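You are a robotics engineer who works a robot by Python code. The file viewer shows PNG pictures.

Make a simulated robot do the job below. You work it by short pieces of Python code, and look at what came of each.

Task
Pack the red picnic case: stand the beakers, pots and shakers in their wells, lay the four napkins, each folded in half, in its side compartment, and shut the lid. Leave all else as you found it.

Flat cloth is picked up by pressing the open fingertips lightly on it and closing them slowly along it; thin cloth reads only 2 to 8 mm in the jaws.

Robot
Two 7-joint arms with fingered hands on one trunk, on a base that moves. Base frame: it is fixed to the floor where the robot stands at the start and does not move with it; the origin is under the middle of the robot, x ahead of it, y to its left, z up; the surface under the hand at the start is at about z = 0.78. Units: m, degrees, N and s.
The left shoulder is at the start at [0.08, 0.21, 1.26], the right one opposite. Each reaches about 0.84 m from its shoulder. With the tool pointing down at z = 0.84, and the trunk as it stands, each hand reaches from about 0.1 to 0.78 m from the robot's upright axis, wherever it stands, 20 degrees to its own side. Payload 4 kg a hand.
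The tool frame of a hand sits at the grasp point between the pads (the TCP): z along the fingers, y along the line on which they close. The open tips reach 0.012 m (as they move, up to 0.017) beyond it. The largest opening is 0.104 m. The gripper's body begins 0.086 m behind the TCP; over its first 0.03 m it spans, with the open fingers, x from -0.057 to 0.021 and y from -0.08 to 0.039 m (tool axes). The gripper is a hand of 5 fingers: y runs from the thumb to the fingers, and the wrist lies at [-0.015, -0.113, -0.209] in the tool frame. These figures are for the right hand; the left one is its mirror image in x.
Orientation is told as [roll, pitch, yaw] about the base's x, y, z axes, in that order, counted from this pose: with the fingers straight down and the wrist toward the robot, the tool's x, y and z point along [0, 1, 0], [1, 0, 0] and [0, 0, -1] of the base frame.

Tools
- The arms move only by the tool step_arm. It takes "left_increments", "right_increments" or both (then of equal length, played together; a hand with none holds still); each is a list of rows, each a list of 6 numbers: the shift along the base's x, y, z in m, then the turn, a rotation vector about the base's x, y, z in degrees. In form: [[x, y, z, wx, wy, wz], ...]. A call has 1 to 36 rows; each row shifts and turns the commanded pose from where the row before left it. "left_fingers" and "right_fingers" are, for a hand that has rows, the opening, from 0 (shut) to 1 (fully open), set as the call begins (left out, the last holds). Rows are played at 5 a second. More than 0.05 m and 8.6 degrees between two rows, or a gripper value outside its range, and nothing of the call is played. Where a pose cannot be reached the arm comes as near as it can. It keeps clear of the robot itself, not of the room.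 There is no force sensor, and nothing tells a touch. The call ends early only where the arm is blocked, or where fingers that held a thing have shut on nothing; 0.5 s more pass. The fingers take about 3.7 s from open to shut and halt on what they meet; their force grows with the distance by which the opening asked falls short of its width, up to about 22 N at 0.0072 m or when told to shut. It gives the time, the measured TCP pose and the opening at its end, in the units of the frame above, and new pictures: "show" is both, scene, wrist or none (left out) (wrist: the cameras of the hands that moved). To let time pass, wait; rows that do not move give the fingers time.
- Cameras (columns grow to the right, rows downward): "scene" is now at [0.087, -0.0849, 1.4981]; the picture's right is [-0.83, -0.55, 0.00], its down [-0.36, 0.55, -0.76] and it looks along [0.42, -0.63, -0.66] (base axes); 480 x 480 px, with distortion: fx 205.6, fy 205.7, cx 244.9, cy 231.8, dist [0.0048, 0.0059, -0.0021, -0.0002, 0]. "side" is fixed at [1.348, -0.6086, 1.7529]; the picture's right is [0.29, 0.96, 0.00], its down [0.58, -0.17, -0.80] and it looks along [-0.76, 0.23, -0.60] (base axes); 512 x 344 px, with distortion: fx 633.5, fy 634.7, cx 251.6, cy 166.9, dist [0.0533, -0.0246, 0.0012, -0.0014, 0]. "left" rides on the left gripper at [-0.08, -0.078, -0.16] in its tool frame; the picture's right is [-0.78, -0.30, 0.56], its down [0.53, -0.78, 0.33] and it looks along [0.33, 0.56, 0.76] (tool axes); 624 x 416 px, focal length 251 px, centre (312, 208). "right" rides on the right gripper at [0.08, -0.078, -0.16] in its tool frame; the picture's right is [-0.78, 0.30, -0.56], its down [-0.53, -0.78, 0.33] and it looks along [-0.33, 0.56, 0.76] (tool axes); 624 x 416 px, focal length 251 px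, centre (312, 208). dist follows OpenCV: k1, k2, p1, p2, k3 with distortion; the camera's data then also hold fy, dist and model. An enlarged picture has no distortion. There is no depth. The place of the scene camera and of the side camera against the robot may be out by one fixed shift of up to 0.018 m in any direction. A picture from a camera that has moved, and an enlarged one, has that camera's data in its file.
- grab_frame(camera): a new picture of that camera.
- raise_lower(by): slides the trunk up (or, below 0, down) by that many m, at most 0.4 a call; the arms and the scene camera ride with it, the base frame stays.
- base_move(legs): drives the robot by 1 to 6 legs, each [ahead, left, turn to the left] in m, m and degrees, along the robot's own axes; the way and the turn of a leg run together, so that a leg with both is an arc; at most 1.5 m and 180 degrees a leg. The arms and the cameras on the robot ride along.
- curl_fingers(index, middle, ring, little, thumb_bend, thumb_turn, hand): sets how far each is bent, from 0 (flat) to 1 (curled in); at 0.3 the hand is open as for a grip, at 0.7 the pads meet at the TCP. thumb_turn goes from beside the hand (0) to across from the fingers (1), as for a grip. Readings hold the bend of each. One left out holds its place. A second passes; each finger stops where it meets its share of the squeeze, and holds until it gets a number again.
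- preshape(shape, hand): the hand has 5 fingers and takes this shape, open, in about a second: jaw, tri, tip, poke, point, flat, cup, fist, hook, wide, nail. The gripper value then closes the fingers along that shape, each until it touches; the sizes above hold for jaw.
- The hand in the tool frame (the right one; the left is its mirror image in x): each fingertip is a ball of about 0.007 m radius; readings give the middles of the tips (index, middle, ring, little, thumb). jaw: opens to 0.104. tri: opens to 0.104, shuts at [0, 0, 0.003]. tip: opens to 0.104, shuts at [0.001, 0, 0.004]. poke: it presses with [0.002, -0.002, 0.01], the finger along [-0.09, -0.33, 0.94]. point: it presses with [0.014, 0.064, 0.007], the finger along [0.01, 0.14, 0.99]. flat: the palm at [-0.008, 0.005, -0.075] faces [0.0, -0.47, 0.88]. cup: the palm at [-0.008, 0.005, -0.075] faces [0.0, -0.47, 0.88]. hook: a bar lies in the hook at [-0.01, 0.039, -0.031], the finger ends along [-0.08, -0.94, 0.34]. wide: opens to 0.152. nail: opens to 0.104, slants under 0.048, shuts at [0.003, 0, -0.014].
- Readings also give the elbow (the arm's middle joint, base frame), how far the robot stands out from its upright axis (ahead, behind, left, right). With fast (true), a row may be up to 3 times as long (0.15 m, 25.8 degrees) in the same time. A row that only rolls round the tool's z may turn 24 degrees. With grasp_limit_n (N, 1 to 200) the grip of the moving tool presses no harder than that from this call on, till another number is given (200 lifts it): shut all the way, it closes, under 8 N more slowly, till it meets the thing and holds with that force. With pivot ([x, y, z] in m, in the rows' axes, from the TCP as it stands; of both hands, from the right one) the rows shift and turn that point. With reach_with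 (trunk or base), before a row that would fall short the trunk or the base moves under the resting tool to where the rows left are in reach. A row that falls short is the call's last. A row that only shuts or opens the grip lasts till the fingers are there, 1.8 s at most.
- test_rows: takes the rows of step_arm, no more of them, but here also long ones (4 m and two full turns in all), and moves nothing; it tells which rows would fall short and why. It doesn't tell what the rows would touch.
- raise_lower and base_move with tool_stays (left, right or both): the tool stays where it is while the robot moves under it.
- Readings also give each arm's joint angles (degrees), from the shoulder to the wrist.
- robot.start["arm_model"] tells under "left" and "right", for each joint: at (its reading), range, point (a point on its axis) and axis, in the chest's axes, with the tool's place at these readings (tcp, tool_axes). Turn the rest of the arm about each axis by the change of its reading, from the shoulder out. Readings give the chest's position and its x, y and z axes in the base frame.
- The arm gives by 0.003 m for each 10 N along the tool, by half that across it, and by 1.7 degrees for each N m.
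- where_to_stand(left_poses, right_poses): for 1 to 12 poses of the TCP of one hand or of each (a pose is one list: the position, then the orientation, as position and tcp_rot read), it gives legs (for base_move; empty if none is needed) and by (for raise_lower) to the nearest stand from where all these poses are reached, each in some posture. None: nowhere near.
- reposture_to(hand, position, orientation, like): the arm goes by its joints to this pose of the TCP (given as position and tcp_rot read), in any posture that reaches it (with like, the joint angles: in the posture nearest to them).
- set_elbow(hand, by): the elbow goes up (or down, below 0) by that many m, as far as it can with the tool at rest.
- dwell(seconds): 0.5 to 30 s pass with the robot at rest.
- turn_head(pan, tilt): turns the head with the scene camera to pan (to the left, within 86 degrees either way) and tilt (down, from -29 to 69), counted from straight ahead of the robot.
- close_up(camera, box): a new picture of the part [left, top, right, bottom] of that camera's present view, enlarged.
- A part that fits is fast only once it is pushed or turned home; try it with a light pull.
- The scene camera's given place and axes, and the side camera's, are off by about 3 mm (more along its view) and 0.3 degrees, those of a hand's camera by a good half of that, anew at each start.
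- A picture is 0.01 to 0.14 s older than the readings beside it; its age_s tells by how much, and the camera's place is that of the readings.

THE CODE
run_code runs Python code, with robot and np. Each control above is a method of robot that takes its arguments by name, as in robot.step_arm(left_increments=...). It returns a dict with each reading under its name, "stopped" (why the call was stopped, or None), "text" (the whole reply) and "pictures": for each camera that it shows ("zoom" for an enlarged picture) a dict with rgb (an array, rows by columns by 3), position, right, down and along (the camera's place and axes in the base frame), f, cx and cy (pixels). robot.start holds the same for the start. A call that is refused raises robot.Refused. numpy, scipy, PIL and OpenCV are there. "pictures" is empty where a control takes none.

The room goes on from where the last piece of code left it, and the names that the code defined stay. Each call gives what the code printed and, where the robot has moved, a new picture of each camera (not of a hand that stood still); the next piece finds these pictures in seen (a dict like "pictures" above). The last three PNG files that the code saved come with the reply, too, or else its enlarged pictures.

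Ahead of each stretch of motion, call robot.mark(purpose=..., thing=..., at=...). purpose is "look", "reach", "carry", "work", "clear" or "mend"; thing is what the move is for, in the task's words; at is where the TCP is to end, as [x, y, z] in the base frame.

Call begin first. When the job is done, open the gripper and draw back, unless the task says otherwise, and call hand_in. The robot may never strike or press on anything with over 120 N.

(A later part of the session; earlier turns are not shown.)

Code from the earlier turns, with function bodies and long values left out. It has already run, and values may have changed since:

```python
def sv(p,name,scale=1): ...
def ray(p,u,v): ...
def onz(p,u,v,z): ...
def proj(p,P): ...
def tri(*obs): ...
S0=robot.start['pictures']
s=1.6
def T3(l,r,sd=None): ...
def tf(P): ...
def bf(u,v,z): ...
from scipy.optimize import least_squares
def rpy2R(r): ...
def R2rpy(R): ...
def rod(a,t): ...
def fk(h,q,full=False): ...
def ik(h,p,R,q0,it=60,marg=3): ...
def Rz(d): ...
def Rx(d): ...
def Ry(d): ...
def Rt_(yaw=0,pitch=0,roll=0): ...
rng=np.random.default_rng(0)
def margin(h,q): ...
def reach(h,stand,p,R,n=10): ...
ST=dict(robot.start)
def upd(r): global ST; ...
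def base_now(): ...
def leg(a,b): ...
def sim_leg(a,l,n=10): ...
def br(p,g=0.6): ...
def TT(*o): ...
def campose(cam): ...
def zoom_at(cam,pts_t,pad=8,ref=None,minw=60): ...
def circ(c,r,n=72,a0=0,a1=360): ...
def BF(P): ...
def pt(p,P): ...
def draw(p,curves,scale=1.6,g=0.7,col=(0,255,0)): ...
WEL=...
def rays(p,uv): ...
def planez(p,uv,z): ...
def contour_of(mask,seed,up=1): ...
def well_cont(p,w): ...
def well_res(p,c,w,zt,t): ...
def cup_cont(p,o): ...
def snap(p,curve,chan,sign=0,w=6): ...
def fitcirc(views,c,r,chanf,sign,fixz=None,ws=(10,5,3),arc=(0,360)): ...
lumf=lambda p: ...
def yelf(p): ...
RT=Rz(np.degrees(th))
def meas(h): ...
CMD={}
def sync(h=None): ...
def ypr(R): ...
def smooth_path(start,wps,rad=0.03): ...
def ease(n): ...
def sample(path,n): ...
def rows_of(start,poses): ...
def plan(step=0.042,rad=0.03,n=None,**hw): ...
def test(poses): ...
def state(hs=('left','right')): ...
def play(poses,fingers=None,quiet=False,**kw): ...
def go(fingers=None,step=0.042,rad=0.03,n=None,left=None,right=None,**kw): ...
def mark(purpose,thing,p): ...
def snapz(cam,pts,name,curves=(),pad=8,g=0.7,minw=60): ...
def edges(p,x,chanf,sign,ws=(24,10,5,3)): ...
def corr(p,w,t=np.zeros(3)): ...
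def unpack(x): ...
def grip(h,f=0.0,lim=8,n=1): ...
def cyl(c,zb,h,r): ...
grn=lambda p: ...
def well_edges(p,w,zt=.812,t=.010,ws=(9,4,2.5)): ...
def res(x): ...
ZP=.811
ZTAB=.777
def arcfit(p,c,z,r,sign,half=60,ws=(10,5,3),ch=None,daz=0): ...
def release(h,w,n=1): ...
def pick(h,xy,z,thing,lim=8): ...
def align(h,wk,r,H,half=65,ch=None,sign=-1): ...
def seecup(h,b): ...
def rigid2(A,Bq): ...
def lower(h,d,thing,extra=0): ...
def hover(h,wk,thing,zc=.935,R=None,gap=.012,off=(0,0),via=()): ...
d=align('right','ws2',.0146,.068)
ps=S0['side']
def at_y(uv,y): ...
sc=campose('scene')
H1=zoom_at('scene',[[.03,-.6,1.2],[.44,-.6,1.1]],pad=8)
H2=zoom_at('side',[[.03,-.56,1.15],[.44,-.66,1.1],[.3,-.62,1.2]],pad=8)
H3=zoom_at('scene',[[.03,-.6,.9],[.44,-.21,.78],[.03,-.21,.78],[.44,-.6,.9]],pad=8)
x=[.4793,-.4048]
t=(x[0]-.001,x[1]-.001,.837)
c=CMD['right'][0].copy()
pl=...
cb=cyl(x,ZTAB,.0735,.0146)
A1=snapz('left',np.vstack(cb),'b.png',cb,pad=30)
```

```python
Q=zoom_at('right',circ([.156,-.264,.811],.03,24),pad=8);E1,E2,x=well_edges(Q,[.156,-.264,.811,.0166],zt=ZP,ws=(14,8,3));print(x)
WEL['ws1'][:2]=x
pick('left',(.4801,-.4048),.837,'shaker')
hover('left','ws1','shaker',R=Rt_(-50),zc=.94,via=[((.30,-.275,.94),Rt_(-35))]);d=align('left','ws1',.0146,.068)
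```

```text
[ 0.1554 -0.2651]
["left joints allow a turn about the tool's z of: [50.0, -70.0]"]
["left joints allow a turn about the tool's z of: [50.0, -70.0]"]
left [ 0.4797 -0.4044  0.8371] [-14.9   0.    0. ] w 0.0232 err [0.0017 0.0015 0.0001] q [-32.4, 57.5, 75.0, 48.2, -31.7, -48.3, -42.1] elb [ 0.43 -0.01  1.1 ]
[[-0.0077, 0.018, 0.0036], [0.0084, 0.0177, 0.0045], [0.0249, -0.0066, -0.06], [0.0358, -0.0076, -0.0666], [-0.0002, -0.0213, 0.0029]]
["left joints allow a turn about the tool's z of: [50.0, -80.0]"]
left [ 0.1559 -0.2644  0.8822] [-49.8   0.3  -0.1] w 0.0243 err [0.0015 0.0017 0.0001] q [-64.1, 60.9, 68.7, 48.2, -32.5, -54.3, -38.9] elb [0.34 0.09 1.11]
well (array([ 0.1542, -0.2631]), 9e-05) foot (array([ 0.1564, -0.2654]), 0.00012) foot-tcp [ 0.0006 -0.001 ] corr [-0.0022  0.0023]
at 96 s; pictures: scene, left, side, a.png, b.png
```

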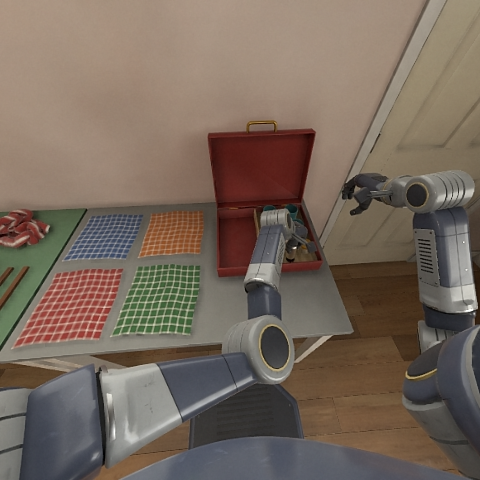

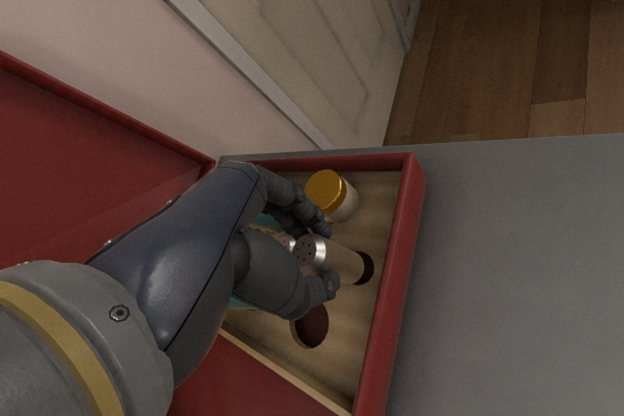

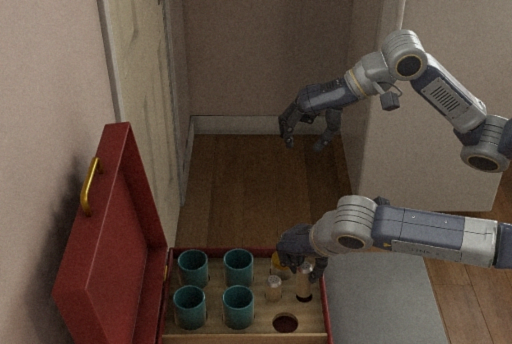

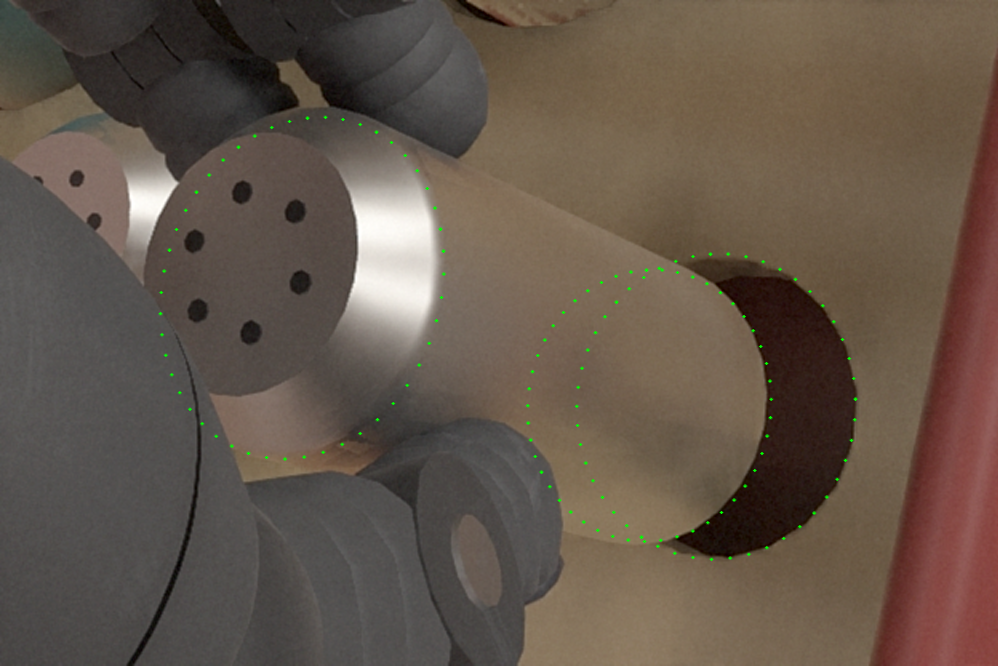

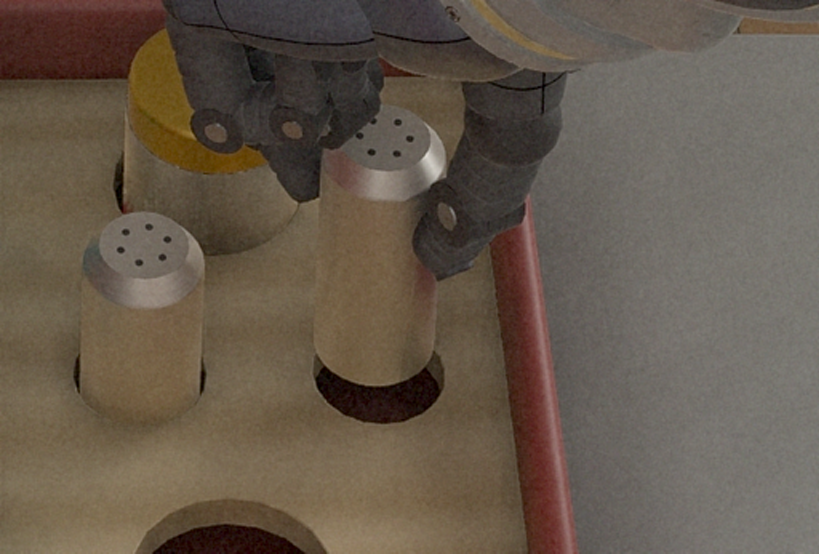

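```python
lower('left',[-.002,.002],'shaker');snapz('side',np.vstack(cyl(WEL['ws1'],.8,.07,.05)),'a.png',pad=25)
snapz('left',np.vstack(cyl(WEL['ws1'],.8,.07,.03)),'b.png',pad=25)
```

```text
["left joints allow a turn about the tool's z of: [40.0, -70.0]"]
left [ 0.1545 -0.2619  0.8452] [-49.8   0.3  -0.1] w 0.0243 err [ 0.0021  0.0022 -0.0003] q [-62.7, 58.8, 70.2, 43.1, -32.2, -48.7, -39.2] elb [0.34 0.08 1.1 ]
at 98 s; pictures: scene, left, side, a.png, b.png
```

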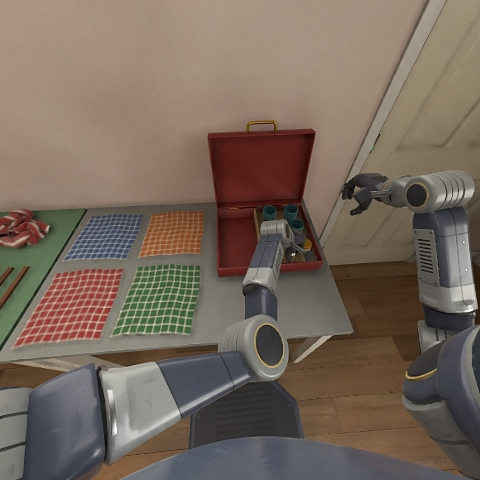

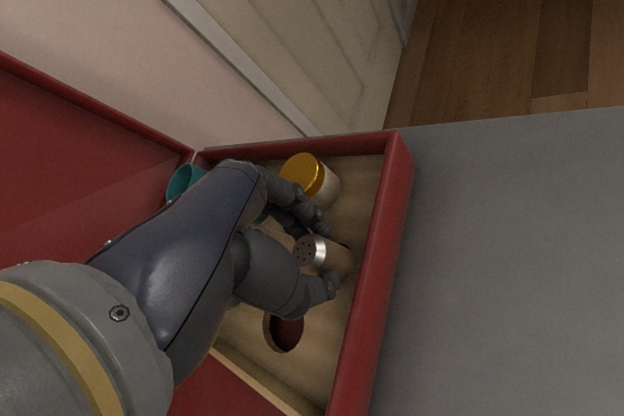

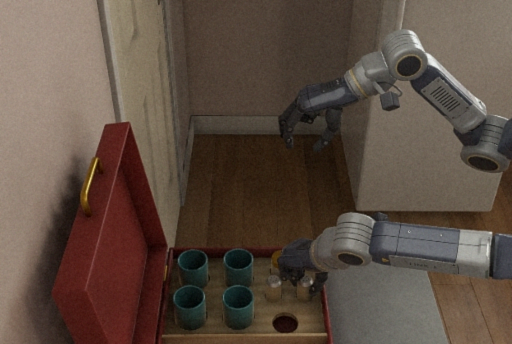

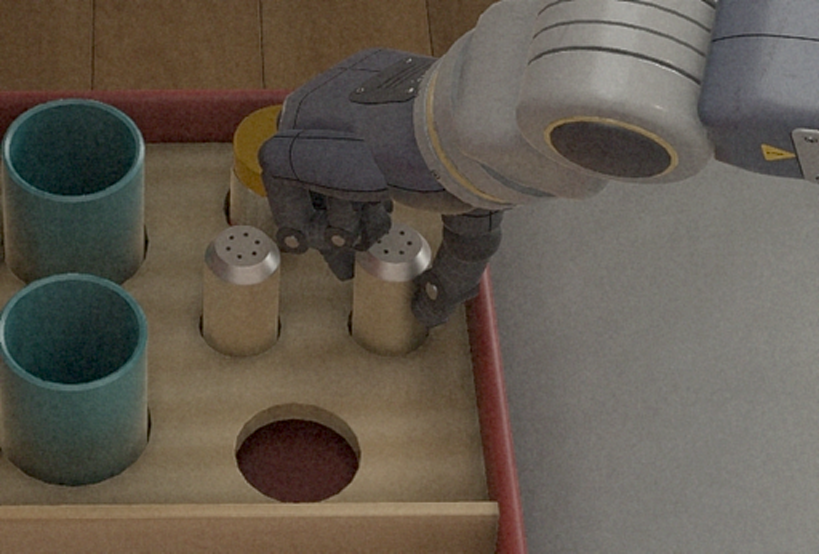

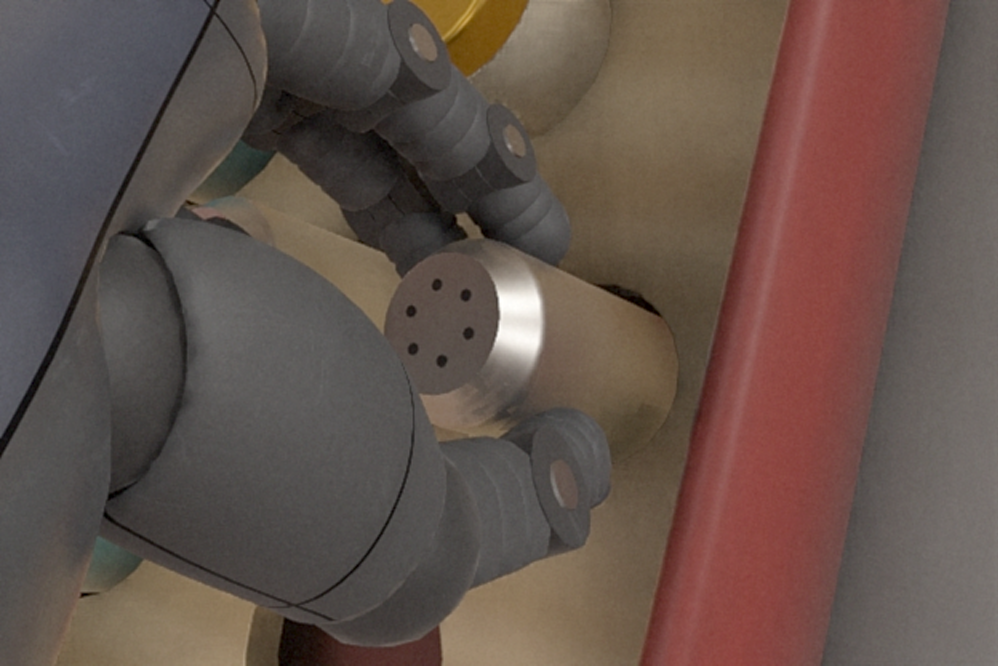

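```python
def camoff(p,obs):
    def f(t):
        q=dict(p);q['position']=p['position']+t
        return np.r_[np.concatenate([(pt(q,P)[0]-np.array(uv)/2)/.7 for P,uv in obs]),t/.012]
    so=least_squares(f,np.zeros(3),x_scale=.001);print(so.x,so.fun.round(1));return so.x
def shifted(p,t): q=dict(p);q['position']=p['position']+t;return q
t_sc=camoff(H3,[((.4797,-.4048,.8505),(7,440)),((.2192,-.3035,.811),(505,618)),((.155,-.264,.811),(644,674)),((.2055,-.479,.866),(489,302)),((.1105,-.480,.866),(651,291))])
t_sd=camoff(H2,[((.1105,-.480,.866),(603,488)),((.2055,-.479,.866),(591,605)),((.205,-.391,.866),(746,605)),((.1558,-.324,.859),(857,550)),((.155,-.264,.811),(954,603))])
h1,h2,h3=shifted(H1,t_sc),shifted(H2,t_sd),shifted(H3,t_sc)
def T2(a,b,pa=h1,pb=h2): return TT((pa,a[0]/2,a[1]/2),(pb,b[0]/2,b[1]/2))
print('leg foot far',T2((352,508),(276,346)));print('leg foot near',T2((551,499),(316,213)))
print('bend far',T2((360,441),(259,292)));print('bend near',T2((547,434),(297,173)))
print('rim far',T2((61,543),(266,584)),'rim near',T2((846,509),(403,56)))
print('back far',T2((66,508),(162,594)),'back near',T2((817,477),(327,62)))
print('hinge near',T2((605,267),(518,530),h3))
rc=campose('right');print('rim near by right cam',TT((rc,351,60),(h2,403/2,56/2)))
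for n,uv in dict(ff=(86,756),fb=(88,305),nb=(730,264),divf=(443,719),divb=(374,297),hinge_far=(212,291)).items(): print(n,tf(onz(h3,uv[0]/2,uv[1]/2,.833)))
print('floor corners',[tf(onz(h3,uv[0]/2,uv[1]/2,.785)) for uv in [(110,370),(366,352)]],'foot',tf(onz(h3,99/2,817/2,.777)))
```

```text
[0.0079 0.0106 0.0064] [-2.7  3.9  0.2 -3.  -1.2 -2.6  1.1  0.5  2.9  1.6  0.7  0.9  0.5]
[0.006  0.0073 0.0006] [-0.3 -0.5  0.8  0.5 -1.   0.   0.6 -0.  -0.  -0.   0.5  0.6  0.1]
leg foot far (array([ 0.2944, -0.6005,  1.1429]), [0.0007, 0.0007])
leg foot near (array([ 0.1938, -0.6012,  1.1432]), [0.0001, 0.0001])
bend far (array([ 0.2908, -0.6044,  1.1729]), [0.0001, 0.0001])
bend near (array([ 0.1988, -0.6055,  1.1724]), [0.0005, 0.0005])
rim far (array([ 0.4384, -0.5751,  1.1426]), [0.001, 0.001]) rim near (array([ 0.0484, -0.5803,  1.1424]), [0.0006, 0.0006])
back far (array([ 0.4388, -0.6179,  1.1388]), [0.0002, 0.0002]) back near (array([ 0.0504, -0.6227,  1.1396]), [0.0006, 0.0006])
hinge near (array([ 0.1242, -0.532 ,  0.8408]), [0.0015, 0.0015])
rim near by right cam (array([ 0.05  , -0.5799,  1.1423]), [0.0003, 0.0003])
ff [ 0.4347 -0.2223  0.833 ]
fb [ 0.4376 -0.528   0.833 ]
nb [ 0.0457 -0.5357  0.833 ]
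divf [ 0.2634 -0.2301  0.833 ]
divb [ 0.2663 -0.5225  0.833 ]
hinge_far [ 0.3632 -0.5347  0.833 ]
floor corners [array([ 0.4288, -0.5193,  0.785 ]), array([ 0.2694, -0.5234,  0.785 ])] foot [ 0.4339 -0.2194  0.777 ]
at 98 s; pictures: none, as the robot has not moved
```

```python
HG=np.array([-.531,.835]);RB=.350
def bar(a,u=.2445): return np.array([u,HG[0]+RB*np.cos(np.radians(a+3.7)),HG[1]+RB*np.sin(np.radians(a+3.7))])
def wrist(h,p,R): return np.array(p)+R@np.array([-.015 if h=='right' else .015,-.1135,-.2093])
def camp(h,p,R): return np.array(p)+R@np.array([.08 if h=='right' else -.08,-.078,-.16])
def show(h,stand,p,R,n=14):
    m,q=reach(h,stand,p,R,n)
    if q is None: print('   ',h,np.round(p,3),'no');return
    pts=fk(h,q,True)[2];el=Rz(-90+stand[2])@pts[3]+[stand[0],stand[1],stand[3]]
    print('   ',h,np.round(p,3),'m',round(m),q.round(),'elb',el.round(2),'wr',wrist(h,p,R).round(2))
Rp=Rt_(-70,0,15);print(Rp, camp('left',[.238,-.609,.831],Rp))
for stand in [(0.38,0.10,-20,1.26),(0.38,0.12,-25,1.26)]:
    print(stand)
    for a,al in [(98.6,20),(70,28),(40,36),(12,45),(12,30)]: show('right',stand,bar(a),Rt_(0,-al))
    for z in (.831,.96): show('left',stand,[.238,-.609,z],Rp)
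    show('left',stand,[.219,-.303,.84],Rt_(-20));show('left',stand,[.62,-.4,.98],Rt_(-50))
```

```text
[[ 0.3304 -0.9397  0.0885]
 [-0.9077 -0.342  -0.2432]
 [ 0.2588  0.     -0.9659]] [ 0.2707 -0.4708  0.9648]
(0.38, 0.1, -20, 1.26)
    right [ 0.244 -0.606  1.177] m 45 [-27.  75.  -1.  47.  -6. -65.   8.] elb [ 0.19 -0.18  1.16] wr [ 0.23 -0.43  1.33]
    right [ 0.244 -0.433  1.171] m 38 [ 16.  77. -70. 103.  25. -77.  58.] elb [-0.03 -0.13  1.19] wr [ 0.23 -0.23  1.3 ]
    right [ 0.244 -0.278  1.077] m 12 [  21.   89. -117.  135.   -2.  -91.  109.] elb [-0.05 -0.12  1.27] wr [ 0.23 -0.06  1.18]
    right [ 0.244 -0.194  0.93 ] m 21 [-13. -45. -19. 117.  39.  13. -51.] elb [0.18 0.32 1.06] wr [0.23 0.03 1.  ]
    right [ 0.244 -0.194  0.93 ] m 21 [  3. -45. -28. 126. -20. -18.   0.] elb [0.24 0.31 1.06] wr [0.23 0.01 1.05]
    left [ 0.238 -0.609  0.831] m 21 [-17.  67.  92.  23. -46. -42. -85.] elb [ 0.37 -0.25  1.15] wr [ 0.33 -0.53  1.04]
    left [ 0.238 -0.609  0.96 ] m 41 [-14.  60.  25.  43.   1. -68. -61.] elb [ 0.41 -0.25  1.1 ] wr [ 0.33 -0.53  1.17]
    left [ 0.219 -0.303  0.84 ] m 41 [-54.  10.  15.  93. -26. -74.  39.] elb [ 0.52 -0.05  0.96] wr [ 0.27 -0.2   1.05]
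    left [ 0.62 -0.4   0.98] m 20 [-84. -46. 113. 103.  72. -87. -38.] elb [ 0.76 -0.08  1.05] wr [ 0.72 -0.34  1.19]
(0.38, 0.12, -25, 1.26)
    right [ 0.244 -0.606  1.177] m 25 [-19.  93. -69.  27.  50. -49.  27.] elb [ 0.11 -0.16  1.27] wr [ 0.23 -0.43  1.33]
    right [ 0.244 -0.433  1.171] m 44 [  9.  80. -72.  94.  27. -71.  58.] elb [-0.02 -0.1   1.2 ] wr [ 0.23 -0.23  1.3 ]
    right [ 0.244 -0.278  1.077] m 19 [ 29.  30. -87. 128. -18. -73.  46.] elb [0.02 0.07 1.  ] wr [ 0.23 -0.06  1.18]
    right [ 0.244 -0.194  0.93 ] m 29 [-14. -37. -21. 114.  63.   9. -75.] elb [0.19 0.33 1.03] wr [0.23 0.03 1.  ]
    right [ 0.244 -0.194  0.93 ] m 24 [ 16. -42. -38. 123.  -1. -23. -25.] elb [0.29 0.3  1.05] wr [0.23 0.01 1.05]
    left [ 0.238 -0.609  0.831] m 21 [ -7.  59.  45.  23.  -8. -47. -75.] elb [ 0.4  -0.24  1.09] wr [ 0.33 -0.53  1.04]
    left [ 0.238 -0.609  0.96 ] m 41 [-13.  64.  44.  43. -12. -68. -70.] elb [ 0.37 -0.24  1.11] wr [ 0.33 -0.53  1.17]
    left [ 0.219 -0.303  0.84 ] m 41 [-46.   9.  13.  95. -24. -74.  38.] elb [ 0.51 -0.04  0.96] wr [ 0.27 -0.2   1.05]
    left [ 0.62 -0.4   0.98] m 16 [   7.   92.  106.  100.  -62.  -99. -134.] elb [ 0.43 -0.32  1.27] wr [ 0.72 -0.34  1.19]
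at 98 s; pictures: none, as the robot has not moved
```

```python
def stand_now():
    c=tf(ST['chest position']);return (c[0],c[1],base_now()[2]+90,c[2])
def follow(h,q,seq,marg=8):
    out=[]
    for stand,p,R in seq:
        su,sv_,hd,zc=stand;Rc=Rz(-90+hd);q,e=ik(h,Rc.T@(np.array(p)-[su,sv_,zc]),Rc.T@R,q,marg=marg)
        pts=fk(h,q,True)[2];out.append((q.copy(),e,Rc@pts[3]+[su,sv_,zc]))
    return out
def dense(start,wps,n=30): return sample(smooth_path(start,wps),n)
sn=stand_now();print(sn)
o=follow('left',[-70.5,80,40.9,81.2,-68.5,-98.2,2.8],[(sn,p,R) for p,R in dense((np.array([.288,-.224,1.2]),Rt_()),[((.66,-.22,1.1),Rt_())])]);print(o[-1],'real [-30.0, 72.5, 64.3, 109.5, -43.8, -104.3, -59.8]')
o=follow('left',[-7.2,67.3,73.8,74.1,-30.8,-80.9,-62.9],[(sn,p,R) for p,R in dense((np.array([.78,-.32,.98]),Rt_()),[((.48,-.405,.876),Rt_(-15))])]);print(o[-1],'real [-34.4, 59.8, 73.4, 54.0, -32.5, -54.2, -41.5]')
o=follow('right',[17.7,60.9,-48,26.7,38.2,-43,4.7],[(sn,p,R) for p,R in dense((np.array([.109,-.474,.855]),Rt_()),[((.109,-.474,.91),),((.22,-.117,.915),),((.22,-.117,.885),)])]);print(o[-1],'real [90.2, 29.3, -124.6, 123.4, -2.0, -77.9, 45.2]')
S_new=(.38,.10,-25,1.26)
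for Pw,Rw in [((.60,-.36,.96),Rt_(-65,-20)),((.62,-.42,.93),Rt_(-65,-10)),((.62,-.30,.93),Rt_(-65,-30))]:
    seq=[(sn,p,R) for p,R in dense(CMD['left'],[(CMD['left'][0]+[0,0,.07],),(Pw,Rw)])];n1=len(seq)
    seq+=[(tuple(np.array(sn)*(1-f)+np.array(S_new)*f),Pw,Rw) for f in np.linspace(0,1,20)]
    o=follow('left',ST['left_joint angles'],seq);print(o[n1-1],'\n  ',o[-1])
```

```text
(np.float64(0.36125176548182725), np.float64(0.2616687582455087), np.float64(1.0), np.float64(1.2601))
(array([ -30.5911,   72.2465,   64.6679,  109.3165,  -43.7443, -103.5288,  -59.4778]), np.float64(6.648448647913334e-05), array([ 0.4195, -0.0497,  1.161 ])) real [-30.0, 72.5, 64.3, 109.5, -43.8, -104.3, -59.8]
(array([-34.0942,  60.6222,  74.7887,  52.7738, -34.2102, -53.5019, -41.7005]), np.float64(9.164753610986853e-05), array([ 0.4174, -0.0189,  1.1089])) real [-34.4, 59.8, 73.4, 54.0, -32.5, -54.2, -41.5]
(array([ 57.0063, -26.7085, -54.2637, 122.6182, -15.1029, -68.8598, -11.2748]), np.float64(1.3930094889403457e-05), array([0.2662, 0.2746, 0.9976])) real [90.2, 29.3, -124.6, 123.4, -2.0, -77.9, 45.2]
(array([  -0.752 ,   66.0554,   70.5976,   43.8548,   -4.9488, -100.8614, -102.981 ]), np.float64(1.6555670462226295e-05), array([ 0.5573, -0.0841,  1.1326])) 
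   (array([  26.983 ,   96.0744,  126.9837,   97.8739,  -76.9301, -107.    , -164.    ]), np.float64(0.009801301412745916), array([ 0.5343, -0.3577,  1.3038]))
(array([ 12.5817,  74.1427,  66.8971,  10.    , -16.9071, -79.2542, -97.4562]), np.float64(0.008488181338713095), array([ 0.6244, -0.0952,  1.1708])) 
   (array([  17.8909,   83.6182,  113.283 ,   87.1407,  -60.0898, -107.    , -149.0191]), np.float64(1.161701894200116e-05), array([ 0.4846, -0.3548,  1.2347]))
(array([   8.3727,   46.1415,   45.4438,   52.7864,   34.4879, -107.    ,  -98.5337]), np.float64(6.398066915094741e-05), array([ 0.5944, -0.0189,  1.0422])) 
   (array([  99.    ,   11.7219,  -29.6951,   92.6134,   73.6086, -107.    ,  -84.4007]), np.float64(0.06982202070145573), array([ 0.584 , -0.0631,  0.9624]))
at 98 s; pictures: none, as the robot has not moved
```

```python
def family(h,stand,p,R,n=60):
    su,sv_,hd,zc=stand;Rc=Rz(-90+hd);pc=Rc.T@(np.array(p)-[su,sv_,zc]);out=[]
    base=np.array([-20,60,50,80,-60,-70,0.]) if h=='left' else np.array([20,60,-50,80,60,-70,0.])
    for k in range(n):
        q,e=ik(h,pc,Rc.T@R,base+rng.normal(size=7)*[40,25,50,15,50,15,60])
        if e<1e-3 and q[5]<20 and all(np.abs(q-o).max()>15 for o in out): out.append(q)
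    return out
def world(h,stand,q):
    su,sv_,hd,zc=stand;Rc=Rz(-90+hd);t,R,pts,_=fk(h,q,True);o=np.array([su,sv_,zc]);return Rc@t+o,Rc@R,pts@Rc.T+o
Pw=np.array([.59,-.40,.96]);Pp=np.array([.238,-.609,.831])
q0=follow('left',ST['left_joint angles'],[(sn,p,R) for p,R in dense(CMD['left'],[(CMD['left'][0]+[0,0,.08],)],8)])[-1][0]
for q in family('left',sn,Pw,Rp):
    seq=[(tuple(np.array(sn)*(1-f)+np.array(S_new)*f),Pw,Rp) for f in np.linspace(0,1,15)]
    seq+=[(S_new,p,R) for p,R in dense((Pw,Rp),[((.42,-.56,.96),),(Pp+[0,0,.11],),(Pp,)],20)]
    seq+=[(S_new,p,R) for p,R in dense((Pp,Rp),[(Pp+[0,0,.13],),((.42,-.56,.98),),((.58,-.45,.96),)],20)]
    seq+=[(S_new,p,R) for p,R in dense((np.array([.58,-.45,.96]),Rp),[((.219,-.303,.94),Rt_(-20)),((.219,-.303,.84),)],20)]
    o=follow('left',q,seq)
    T=np.array([world('left',sn,q0+(q-q0)*f)[0] for f in np.linspace(0,1,12)])
    print(q.round(),'m',round(min(margin('left',x[0]) for x in o)),'e',round(max(x[1] for x in o),4),'elb',[o[i][2].round(2).tolist() for i in (0,14,34,54,74)],'path min v,z',T[:,1].min().round(2),T[:,2].min().round(2))
```

```text
[  -5.   98.  137.   48.  -87.  -64. -126.] m 8 e 0.0002 elb [[0.54, -0.11, 1.31], [0.4, -0.33, 1.27], [0.34, -0.27, 1.18], [0.4, -0.33, 1.28], [0.25, -0.0, 1.27]] path min v,z -0.4 0.92
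[ -1.  58.  29.  48.  13. -89. -94.] m 8 e 0.0002 elb [[0.57, -0.06, 1.09], [0.61, -0.11, 0.97], [0.5, -0.28, 1.06], [0.63, -0.14, 0.98], [0.55, -0.12, 0.96]] path min v,z -0.41 0.93
[  9.  56.   5.  48.  31. -86. -86.] m 8 e 0.0002 elb [[0.61, -0.05, 1.07], [0.61, -0.11, 0.97], [0.5, -0.28, 1.06], [0.63, -0.14, 0.98], [0.55, -0.12, 0.96]] path min v,z -0.42 0.93
[ -12.   71.   72.   48.  -25.  -87. -110.] m 8 e 0.0002 elb [[0.5, -0.08, 1.16], [0.39, -0.32, 1.22], [0.34, -0.26, 1.17], [0.39, -0.32, 1.24], [0.25, -0.0, 1.27]] path min v,z -0.4 0.93
[  -8.   63.   50.   48.   -5.  -89. -101.] m 8 e 0.0002 elb [[0.53, -0.07, 1.11], [0.39, -0.32, 1.22], [0.34, -0.26, 1.17], [0.39, -0.32, 1.24], [0.25, -0.0, 1.27]] path min v,z -0.4 0.93
[ -13.   83.  100.   48.  -51.  -79. -120.] m 8 e 0.0002 elb [[0.49, -0.1, 1.23], [0.39, -0.32, 1.22], [0.34, -0.26, 1.17], [0.39, -0.32, 1.24], [0.25, -0.0, 1.27]] path min v,z -0.4 0.93
[ 22.  58. -28.  48.  56. -78. -77.] m 8 e 0.0001 elb [[0.68, -0.03, 1.09], [0.61, -0.11, 0.97], [0.5, -0.28, 1.06], [0.63, -0.14, 0.98], [0.55, -0.12, 0.96]] path min v,z -0.45 0.93
[ -10.   91.  119.   48.  -70.  -72. -124.] m 8 e 0.0002 elb [[0.51, -0.11, 1.28], [0.4, -0.33, 1.27], [0.34, -0.27, 1.18], [0.4, -0.33, 1.28], [0.25, -0.0, 1.27]] path min v,z -0.4 0.93
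[ 16.  56. -12.  48.  44. -82. -81.] m 8 e 0.0001 elb [[0.65, -0.04, 1.08], [0.61, -0.11, 0.97], [0.5, -0.28, 1.06], [0.63, -0.14, 0.98], [0.55, -0.12, 0.96]] path min v,z -0.44 0.93
at 98 s; pictures: none, as the robot has not moved
```

```python
Pw=np.array([.585,-.42,.93]);Rw=Rt_(-45,0,8)
qw,e=ik('left',Rz(-90+sn[2]).T@(Pw-[sn[0],sn[1],sn[3]]),Rz(-90+sn[2]).T@Rw,[5,56,5,45,25,-75,-70]);print(qw.round(),e)
seq=[(tuple(np.array(sn)*(1-f)+np.array(S_new)*f),Pw,Rw) for f in np.linspace(0,1,15)]
seq+=[(S_new,p,R) for p,R in dense((Pw,Rw),[((.42,-.56,.96),Rp),(Pp+[0,0,.11],),(Pp,)],20)]
o=follow('left',qw,seq,marg=3)
for i in (0,7,14,20,26,34): print(o[i][0].round(),round(o[i][1],4),o[i][2].round(2))
T=np.array([world('left',sn,q0+(qw-q0)*f)[0] for f in np.linspace(0,1,8)]);print(T.round(3))
Pr=np.array([.2445,-.42,1.25]);Rr=Rt_(0,-20)
seq=[(sn,p,R) for p,R in dense(CMD['right'],[(Pr,Rr)],15)]+[(tuple(np.array(sn)*(1-f)+np.array(S_new)*f),Pr,Rr) for f in np.linspace(0,1,10)]
seq+=[(S_new,p,R) for p,R in dense((Pr,Rr),[(bar(98.6),)],8)]+[(S_new,bar(a),Rt_(0,-np.interp(a,[12,98.6],[42,20]))) for a in np.linspace(98.6,12,20)]
o=follow('right',ST['right_joint angles'],seq,marg=3)
for i in (14,24,32,38,44,48,52): print('R',o[i][0].round(),round(o[i][1],4),o[i][2].round(2))
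```

```text
[  5.  54.   6.  46.  22. -73. -60.] 1.9454745199450735e-05
[  5.  54.   6.  46.  22. -73. -60.] 0.0 [ 0.6  -0.04  1.07]
[ 17.  32.  12.  84.  22. -90. -59.] 0.0 [ 0.57 -0.08  0.99]
[  29.   14.   22.  109.   27. -100.  -64.] 0.0 [ 0.54 -0.12  0.96]
[ 19.  30.  11.  91.  24. -94. -65.] 0.0 [ 0.52 -0.19  0.99]
[  7.  44.   5.  67.  20. -79. -60.] 0.0 [ 0.48 -0.24  1.03]
[ -0.  50.   4.  34.  20. -50. -62.] 0.0 [ 0.45 -0.26  1.05]
[[ 0.152 -0.264  0.925]
 [ 0.205 -0.323  0.944]
 [ 0.265 -0.37   0.956]
 [ 0.328 -0.404  0.963]
 [ 0.393 -0.426  0.964]
 [ 0.459 -0.435  0.958]
 [ 0.523 -0.433  0.947]
 [ 0.585 -0.42   0.93 ]]
R [ 18.  83. -45.  75.  29. -84.  33.] 0.0 [ 0.06 -0.1   1.21]
R [ -1.  83. -49.  90.  34. -92.  41.] 0.0 [ 0.02 -0.15  1.21]
R [-17.  86. -51.  38.  32. -57.  26.] 0.0001 [ 0.1  -0.18  1.23]
R [  1.  71. -56.  89.  22. -76.  43.] 0.0 [ 0.02 -0.13  1.16]
R [ 18.  48. -76. 126.  -2. -83.  52.] 0.0001 [-0.01 -0.03  1.06]
R [  52.   37. -126.  132.  -36.  -71.   67.] 0.0002 [-0.03  0.09  1.03]
R [  15.   59. -144.  118.  -40. -104.  114.] 0.0315 [-0.02 -0.08  1.12]
at 98 s; pictures: none, as the robot has not moved
```

```python
import itertools,time
t0=time.time();resu=[]
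for S in [(.38,.10,-25,1.26),(.40,.13,-32,1.26),(.44,.13,-32,1.24),(.38,.13,-35,1.22)]:
    ql,e=ik('left',Rz(-90+S[2]).T@(Pp-[S[0],S[1],S[3]]),Rz(-90+S[2]).T@Rp,[0,50,4,34,20,-50,-62]);print(S,'left',ql.round(),round(e,4))
    for a0,a1 in [(25,25),(35,35),(35,50),(45,60),(35,15)]:
      for qi in ([-17,86,-51,38,32,-57,26],[-27,75,-1,47,-6,-65,8],[-35,78,30,40,-30,-60,-10]):
        seq=[(S,bar(a),Rt_(0,-np.interp(a,[15,98.6],[a1,a0]))) for a in np.linspace(98.6,15,22)]
        o=follow('right',qi,seq,marg=3)
        resu.append((round(min(margin('right',x[0]) for x in o)),round(max(x[1] for x in o),4),S,a0,a1,qi[2],o[0][0].round(),o[-1][0].round(),o[-1][2].round(2),round(max(np.abs(o[i+1][0]-o[i][0]).max() for i in range(21)))))
resu.sort(key=lambda r:-r[0])
for r in resu[:14]: print(r)
print(time.time()-t0)
```

```text
(0.38, 0.1, -25, 1.26) left [ -0.  50.   4.  34.  20. -50. -62.] 0.0
(0.4, 0.13, -32, 1.26) left [  7.  53.   6.  28.  20. -48. -64.] 0.0
(0.44, 0.13, -32, 1.24) left [  4.  58.   5.  23.  18. -46. -59.] 0.0001
(0.38, 0.13, -35, 1.22) left [ 12.  48.   6.  44.  19. -60. -62.] 0.0001
(27, np.float64(0.0002), (0.4, 0.13, -32, 1.26), 45, 60, -1, array([-35.,  69.,  -4.,  38., -10., -26.,  14.]), array([ 21., -39., -31., 104., -59.,  34.,  37.]), array([0.34, 0.31, 1.04]), 26)
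(26, np.float64(0.0002), (0.38, 0.13, -35, 1.22), 45, 60, -1, array([-40.,  77.,  -6.,  31., -12., -27.,  17.]), array([ -48.,  -24.,   -7.,  110., -122.,  -22.,  119.]), array([0.13, 0.32, 0.96]), 26)
(25, np.float64(0.0002), (0.4, 0.13, -32, 1.26), 45, 60, 30, array([-46.,  71.,  30.,  38., -18., -24., -10.]), array([ -80.,  -29.,   15.,  104., -113.,  -39.,  123.]), array([0.07, 0.29, 1.01]), 17)
(25, np.float64(0.0001), (0.44, 0.13, -32, 1.24), 45, 60, -1, array([-32.,  71.,  -3.,  39.,  -0., -28.,   4.]), array([-27., -29.,  -4., 109.,  -5.,  17.,   3.]), array([0.24, 0.34, 0.99]), 11)
(25, np.float64(0.0002), (0.44, 0.13, -32, 1.24), 45, 60, 30, array([-42.,  73.,  30.,  39., -10., -27., -19.]), array([  1., -32., -18., 109., -50.,  24.,  39.]), array([0.31, 0.32, 1.  ]), 22)
(24, np.float64(0.0002), (0.4, 0.13, -32, 1.26), 35, 50, -1, array([-36.,  77.,  -4.,  30.,  -5., -36.,  10.]), array([ -5., -32., -25., 112., -55.,   6.,  42.]), array([0.26, 0.33, 1.02]), 13)
(24, np.float64(0.0002), (0.4, 0.13, -32, 1.26), 35, 15, -51, array([-25.,  83., -53.,  30.,  24., -34.,  31.]), array([  44.,   30., -107.,  122.,   -5.,  -71.,   45.]), array([0.03, 0.15, 1.  ]), 11)
(24, np.float64(0.0001), (0.4, 0.13, -32, 1.26), 35, 15, -1, array([-36.,  77.,  -4.,  30.,  -5., -36.,  10.]), array([-37.,  -4.,  -7., 122., -11., -67.,  12.]), array([0.18, 0.22, 0.96]), 11)
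(23, np.float64(0.0001), (0.4, 0.13, -32, 1.26), 35, 50, 30, array([-44.,  79.,  29.,  30., -25., -34.,  -5.]), array([-71., -28.,  12., 112., -89., -28.,  96.]), array([0.09, 0.3 , 1.  ]), 14)
(22, np.float64(0.0002), (0.4, 0.13, -32, 1.26), 35, 35, -1, array([-36.,  77.,  -4.,  30.,  -5., -36.,  10.]), array([-35., -21.,  -9., 120., -26., -29.,  24.]), array([0.17, 0.3 , 0.99]), 12)
(22, np.float64(0.0002), (0.4, 0.13, -32, 1.26), 35, 35, 30, array([-44.,  79.,  29.,  30., -25., -34.,  -5.]), array([-81., -24.,  23., 120., -38., -39.,  50.]), array([0.08, 0.27, 0.99]), 12)
(21, np.float64(0.0002), (0.38, 0.1, -25, 1.26), 45, 60, -1, array([-31.,  58.,  -4.,  60., -13., -37.,  14.]), array([ -51.,  -35.,   -6.,  107., -128.,  -41.,  128.]), array([0.07, 0.28, 1.03]), 23)
(21, np.float64(0.0002), (0.38, 0.1, -25, 1.26), 45, 60, 30, array([-48.,  62.,  31.,  60., -18., -33., -11.]), array([ -86.,  -35.,    7.,  107., -106.,  -58.,  116.]), array([-0.  ,  0.21,  1.03]), 15)
(21, np.float64(0.0001), (0.4, 0.13, -32, 1.26), 35, 15, 30, array([-44.,  79.,  29.,  30., -25., -34.,  -5.]), array([-86.,  -5.,  39., 122., -10., -67.,  16.]), array([0.15, 0.21, 0.96]), 11)
1.2254586219787598
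at 98 s; pictures: none, as the robot has not moved
```

```python
def bpose(p,R): return [float(x) for x in bf(*p)],[float(x) for x in R2rpy(RT@R)]
c=CMD['left'][0].copy()
mark('clear','shaker',(c[0],c[1],.925));release('left',.037)
go(left=[((c[0],c[1],.925),)],step=.03,quiet=True)
snapz('side',np.vstack(cyl(WEL['ws2'],.8,.07,.1)),'a.png',pad=25)
mark('reach','pot behind the lid',Pw)
pos,ori=bpose(Pw,Rw);r=upd(robot.reposture_to(hand='left',position=pos,orientation=ori,like=[float(x) for x in qw]));CMD['left']=(Pw.copy(),Rw);state()
```

```text
["left joints allow a turn about the tool's z of: [40.0, -70.0]"]
opened 0.0375
["left joints allow a turn about the tool's z of: [50.0, -80.0]"]
left [ 0.5856 -0.4199  0.93  ] [-45.   -0.1   7.8] w 0.038 err [0.0006 0.0001 0.    ] q [5.6, 53.8, 6.2, 46.7, 22.3, -73.8, -60.3] elb [ 0.6  -0.04  1.07]
right [ 0.0221 -0.2688  1.0807] [  0.  -14.7  -0.3] w 0.0375 err [0.0021 0.0012 0.0007] q [64.4, 45.4, -46.7, 108.3, 38.7, -81.6, 5.6] elb [-0.03  0.1   1.04]
at 104 s; pictures: scene, left, side, a.png
```

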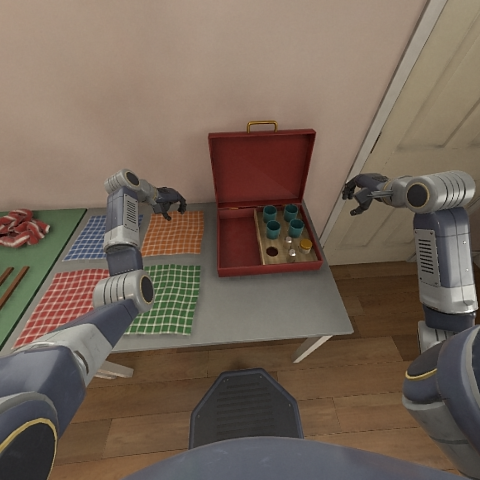

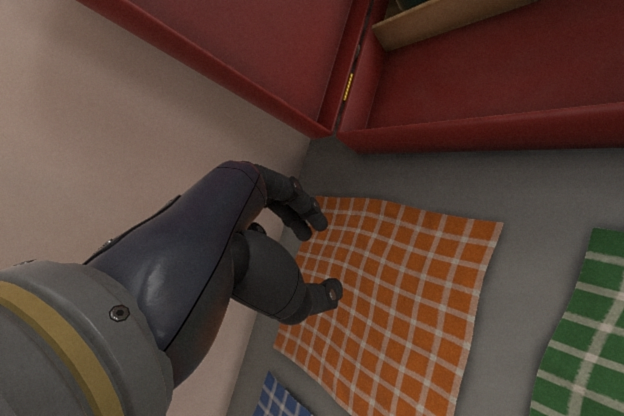

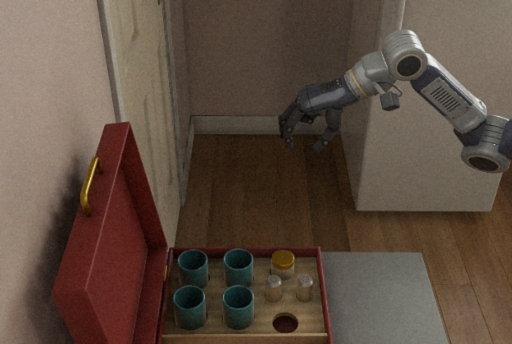

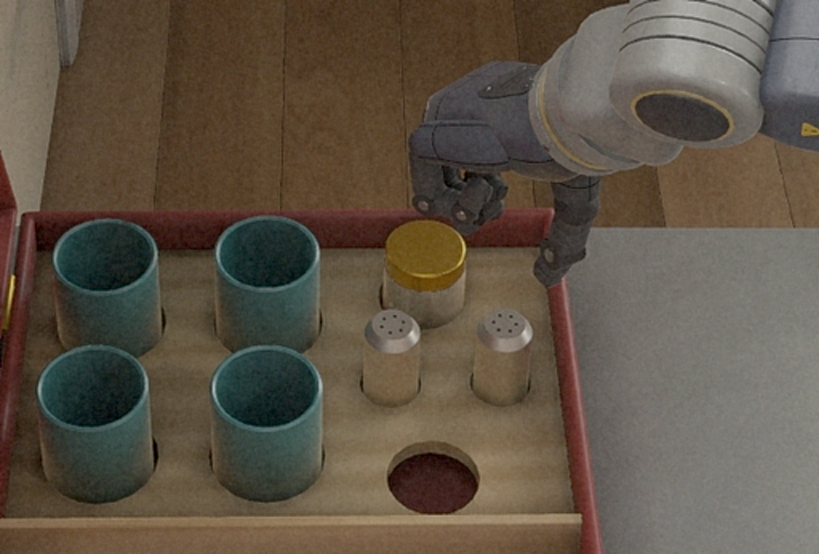

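```python
a=np.array(base_now());goal=np.array([0.40,0.13,-122]);l=leg(a,goal);print(a,l)
mark('reach','pot behind the lid',Pw)
r=upd(robot.base_move(legs=[l],tool_stays='both'));print(base_now(),[x for x in r['text'].split('\n') if x.split(':')[0] not in robot.start]);state();print(stand_now())
```

```text
[  0.3634   0.2657 -89.    ] [0.12262595560227732, 0.07252155560146441, -33.0]
(np.float64(0.40101287356410165), np.float64(0.12983407280927883), np.float64(-121.8)) []
left [ 0.5881 -0.42    0.9308] [-44.7   0.    8.1] w 0.038 err [0.0031 0.     0.0008] q [35.4, 16.1, 23.6, 106.9, 26.9, -100.8, -64.9] elb [ 0.53 -0.12  0.97]
right [ 0.0239 -0.2726  1.0807] [  0.3 -14.9  -0.1] w 0.0375 err [ 0.0039 -0.0026  0.0007] q [39.9, 49.6, -53.3, 107.1, 45.5, -77.0, 5.9] elb [-0.04  0.12  1.06]
(np.float64(0.3979957809052253), np.float64(0.12527477989395142), np.float64(-31.799999999999997), np.float64(1.2603))
at 109 s; pictures: scene, right, side
```

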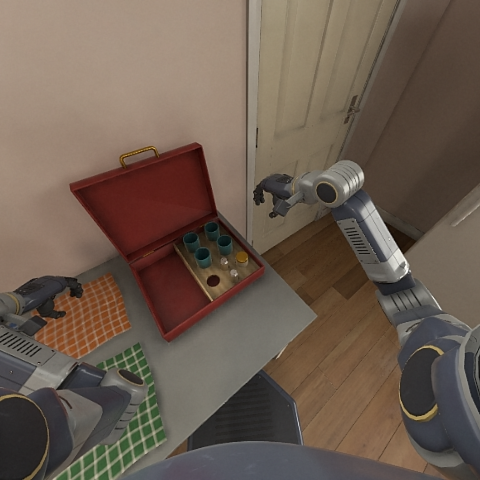

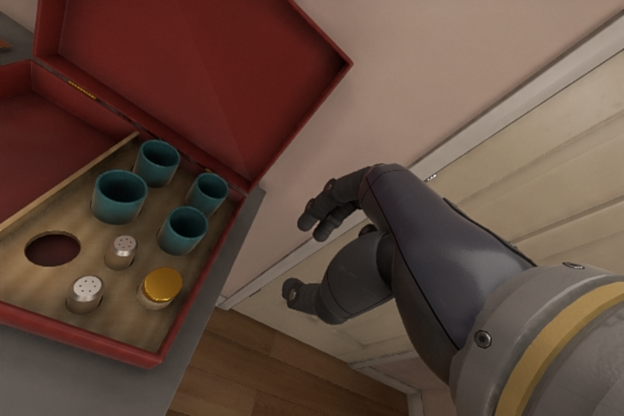

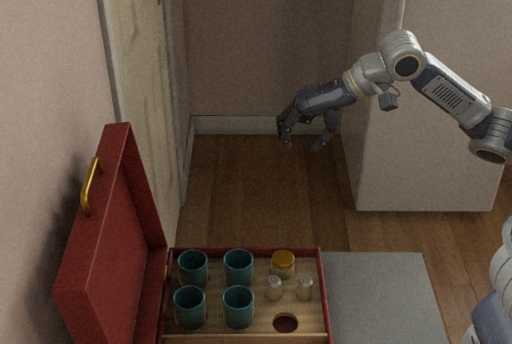

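```python
sync()
Q=zoom_at('right',circ([.219,-.303,.811],.035,24),pad=8);E1,E2,x=well_edges(Q,[.2192,-.3035,.811,.0244],zt=ZP,ws=(20,8,3));print('wp2',x)
Rh=Rt_(0.8,-32);G0=bar(98.6)+Rh[:,2]*.007;pre=G0-Rh[:,2]*.04
mark('reach','lid handle',G0)
pl=plan(right=[((.17,-.43,1.22),Rt_(0,-25)),(pre-Rh[:,2]*.03,Rh),(pre,)],rad=.04);print(test(pl).split('\n')[0])
o=follow('right',ST['right_joint angles'],[(stand_now(),p,R) for p,R in pl['right']+[(G0,Rh)]]);print(o[-1])
play(pl,fingers={'right':.03/.104})
bl=np.array([bar(98.6,u) for u in np.linspace(.2,.29,19)])
A1=snapz('right',np.vstack([bl,bl-[0,0,.04]]),'a.png',[bl],pad=30)
A2=zoom_at('side',np.vstack([bl,bl-[0,0,.04]]),pad=40);sv(draw(shifted(A2,t_sd),[bl]),'b.png')
```

```text
wp2 [ 0.22   -0.3042]
every row is in reach
(array([-25.7413,  83.9623, -50.8168,  27.5444,  27.9987, -35.3957,  25.283 ]), np.float64(4.347186038794656e-05), array([ 0.1339, -0.1253,  1.2171]))
["right joints allow a turn about the tool's z of: [50.0, -50.0]"]
right [ 0.2423 -0.5875  1.2051] [  0.8 -31.9  -0.1] w 0.0288 err [-0.002   0.0005  0.0001] q [-21.8, 84.0, -49.4, 38.9, 26.2, -44.3, 27.0] elb [ 0.11 -0.12  1.22]
at 113 s; pictures: scene, right, side, a.png, b.png
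```

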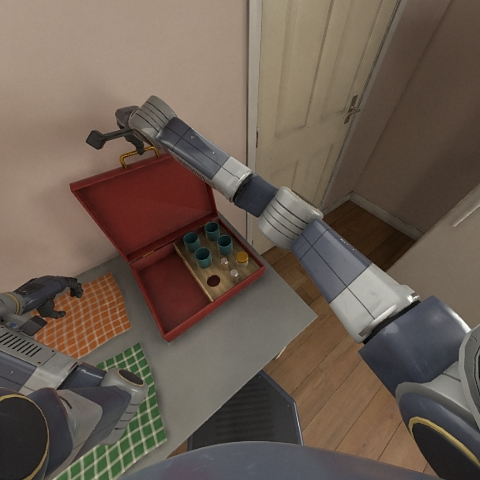

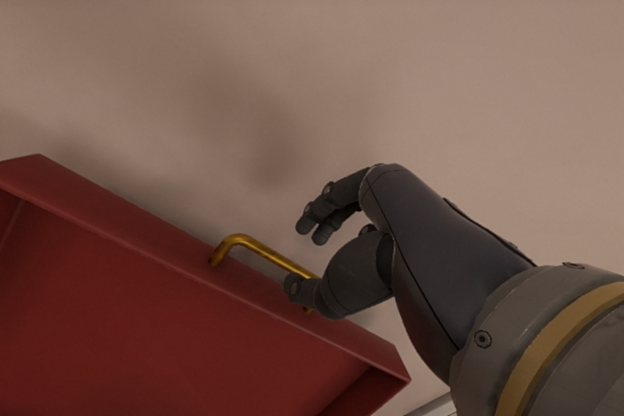

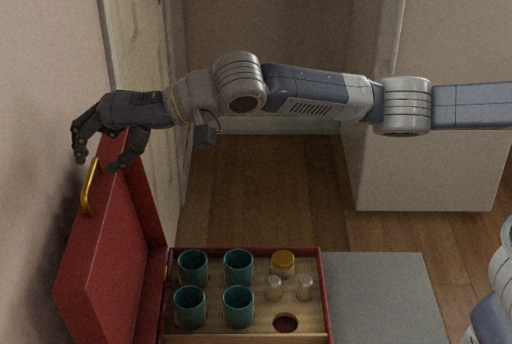

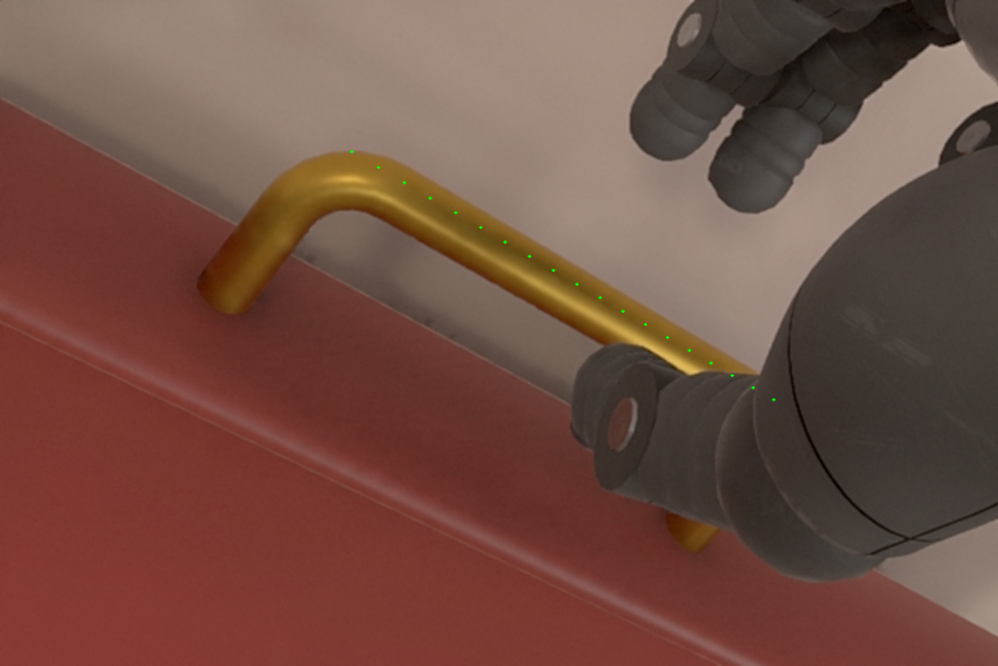

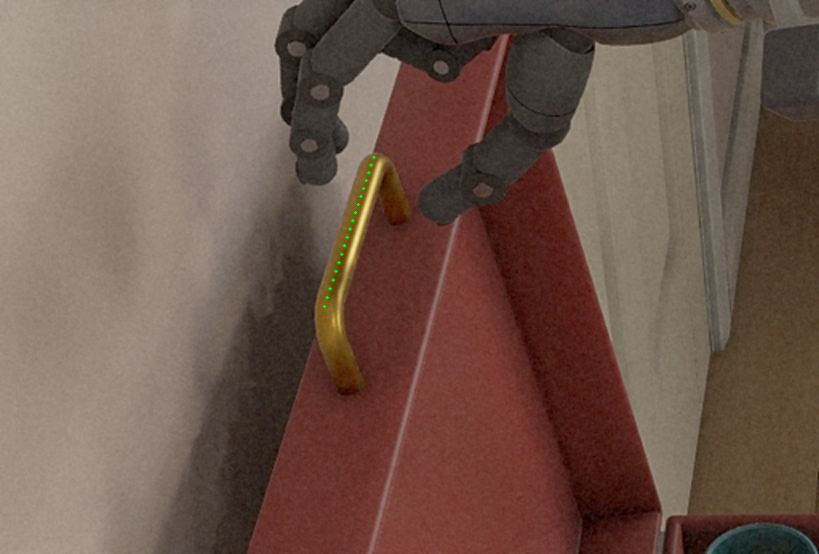

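```python
a2=shifted(A2,t_sd)
print('foot',TT((A1,224/s,293/s),(a2,349/s,386/s)))
def planedist(p,uv1,uv2):
    o,d=rays(p,np.array([uv1,uv2])/s);n=np.cross(d[0],d[1]);n/=np.linalg.norm(n);return n,n@o
n1,d1=planedist(A1,(420,208),(600,313));n2,d2=planedist(a2,(369,185),(335,285))
u0=.2445;x=np.linalg.solve([n1[1:],n2[1:]],[d1-n1[0]*u0,d2-n2[0]*u0]);print('bar',x,n1,n2)
Bar=np.array([u0,-.6045,1.175]);G0=Bar+Rh[:,2]*.007
mark('reach','lid handle',G0)
go(right=[(G0,Rh)],step=.018)
grip('right',0,15)
A1=snapz('right',np.vstack([bl,bl-[0,0,.04]]),'a.png',[bl],pad=30)
A2=zoom_at('side',np.vstack([bl,bl-[0,0,.04]]),pad=40);sv(draw(shifted(A2,t_sd),[bl]),'b.png')
```

```text
foot (array([ 0.2925, -0.6017,  1.1414]), [0.0004, 0.0004])
bar [-0.6046  1.1748] [ 0.0004  0.5938 -0.8046] [-0.0062 -0.9215  0.3884]
["right joints allow a turn about the tool's z of: [40.0, -10.0]"]
right [ 0.243  -0.6078  1.1696] [  0.8 -31.8  -0.1] w 0.0285 err [-0.0015  0.0004  0.0005] q [-25.3, 83.1, -49.2, 29.7, 25.9, -36.8, 25.6] elb [ 0.13 -0.12  1.21]
["right joints allow a turn about the tool's z of: [40.0, -10.0]"]
right [ 0.2431 -0.6081  1.1675] [  0.7 -31.7  -0.1] w 0.0 err [-0.0015  0.0001 -0.0016] q [-25.1, 82.9, -49.3, 30.3, 25.4, -37.1, 26.1] elb [ 0.13 -0.12  1.21]
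[[0.0088, 0.0043, 0.003], [-0.0098, 0.0009, 0.0026], [-0.0249, -0.0061, -0.0641], [-0.0368, -0.0058, -0.0694], [-0.0001, -0.0066, 0.0017]]
at 116 s; pictures: scene, right, side, a.png, b.png
```

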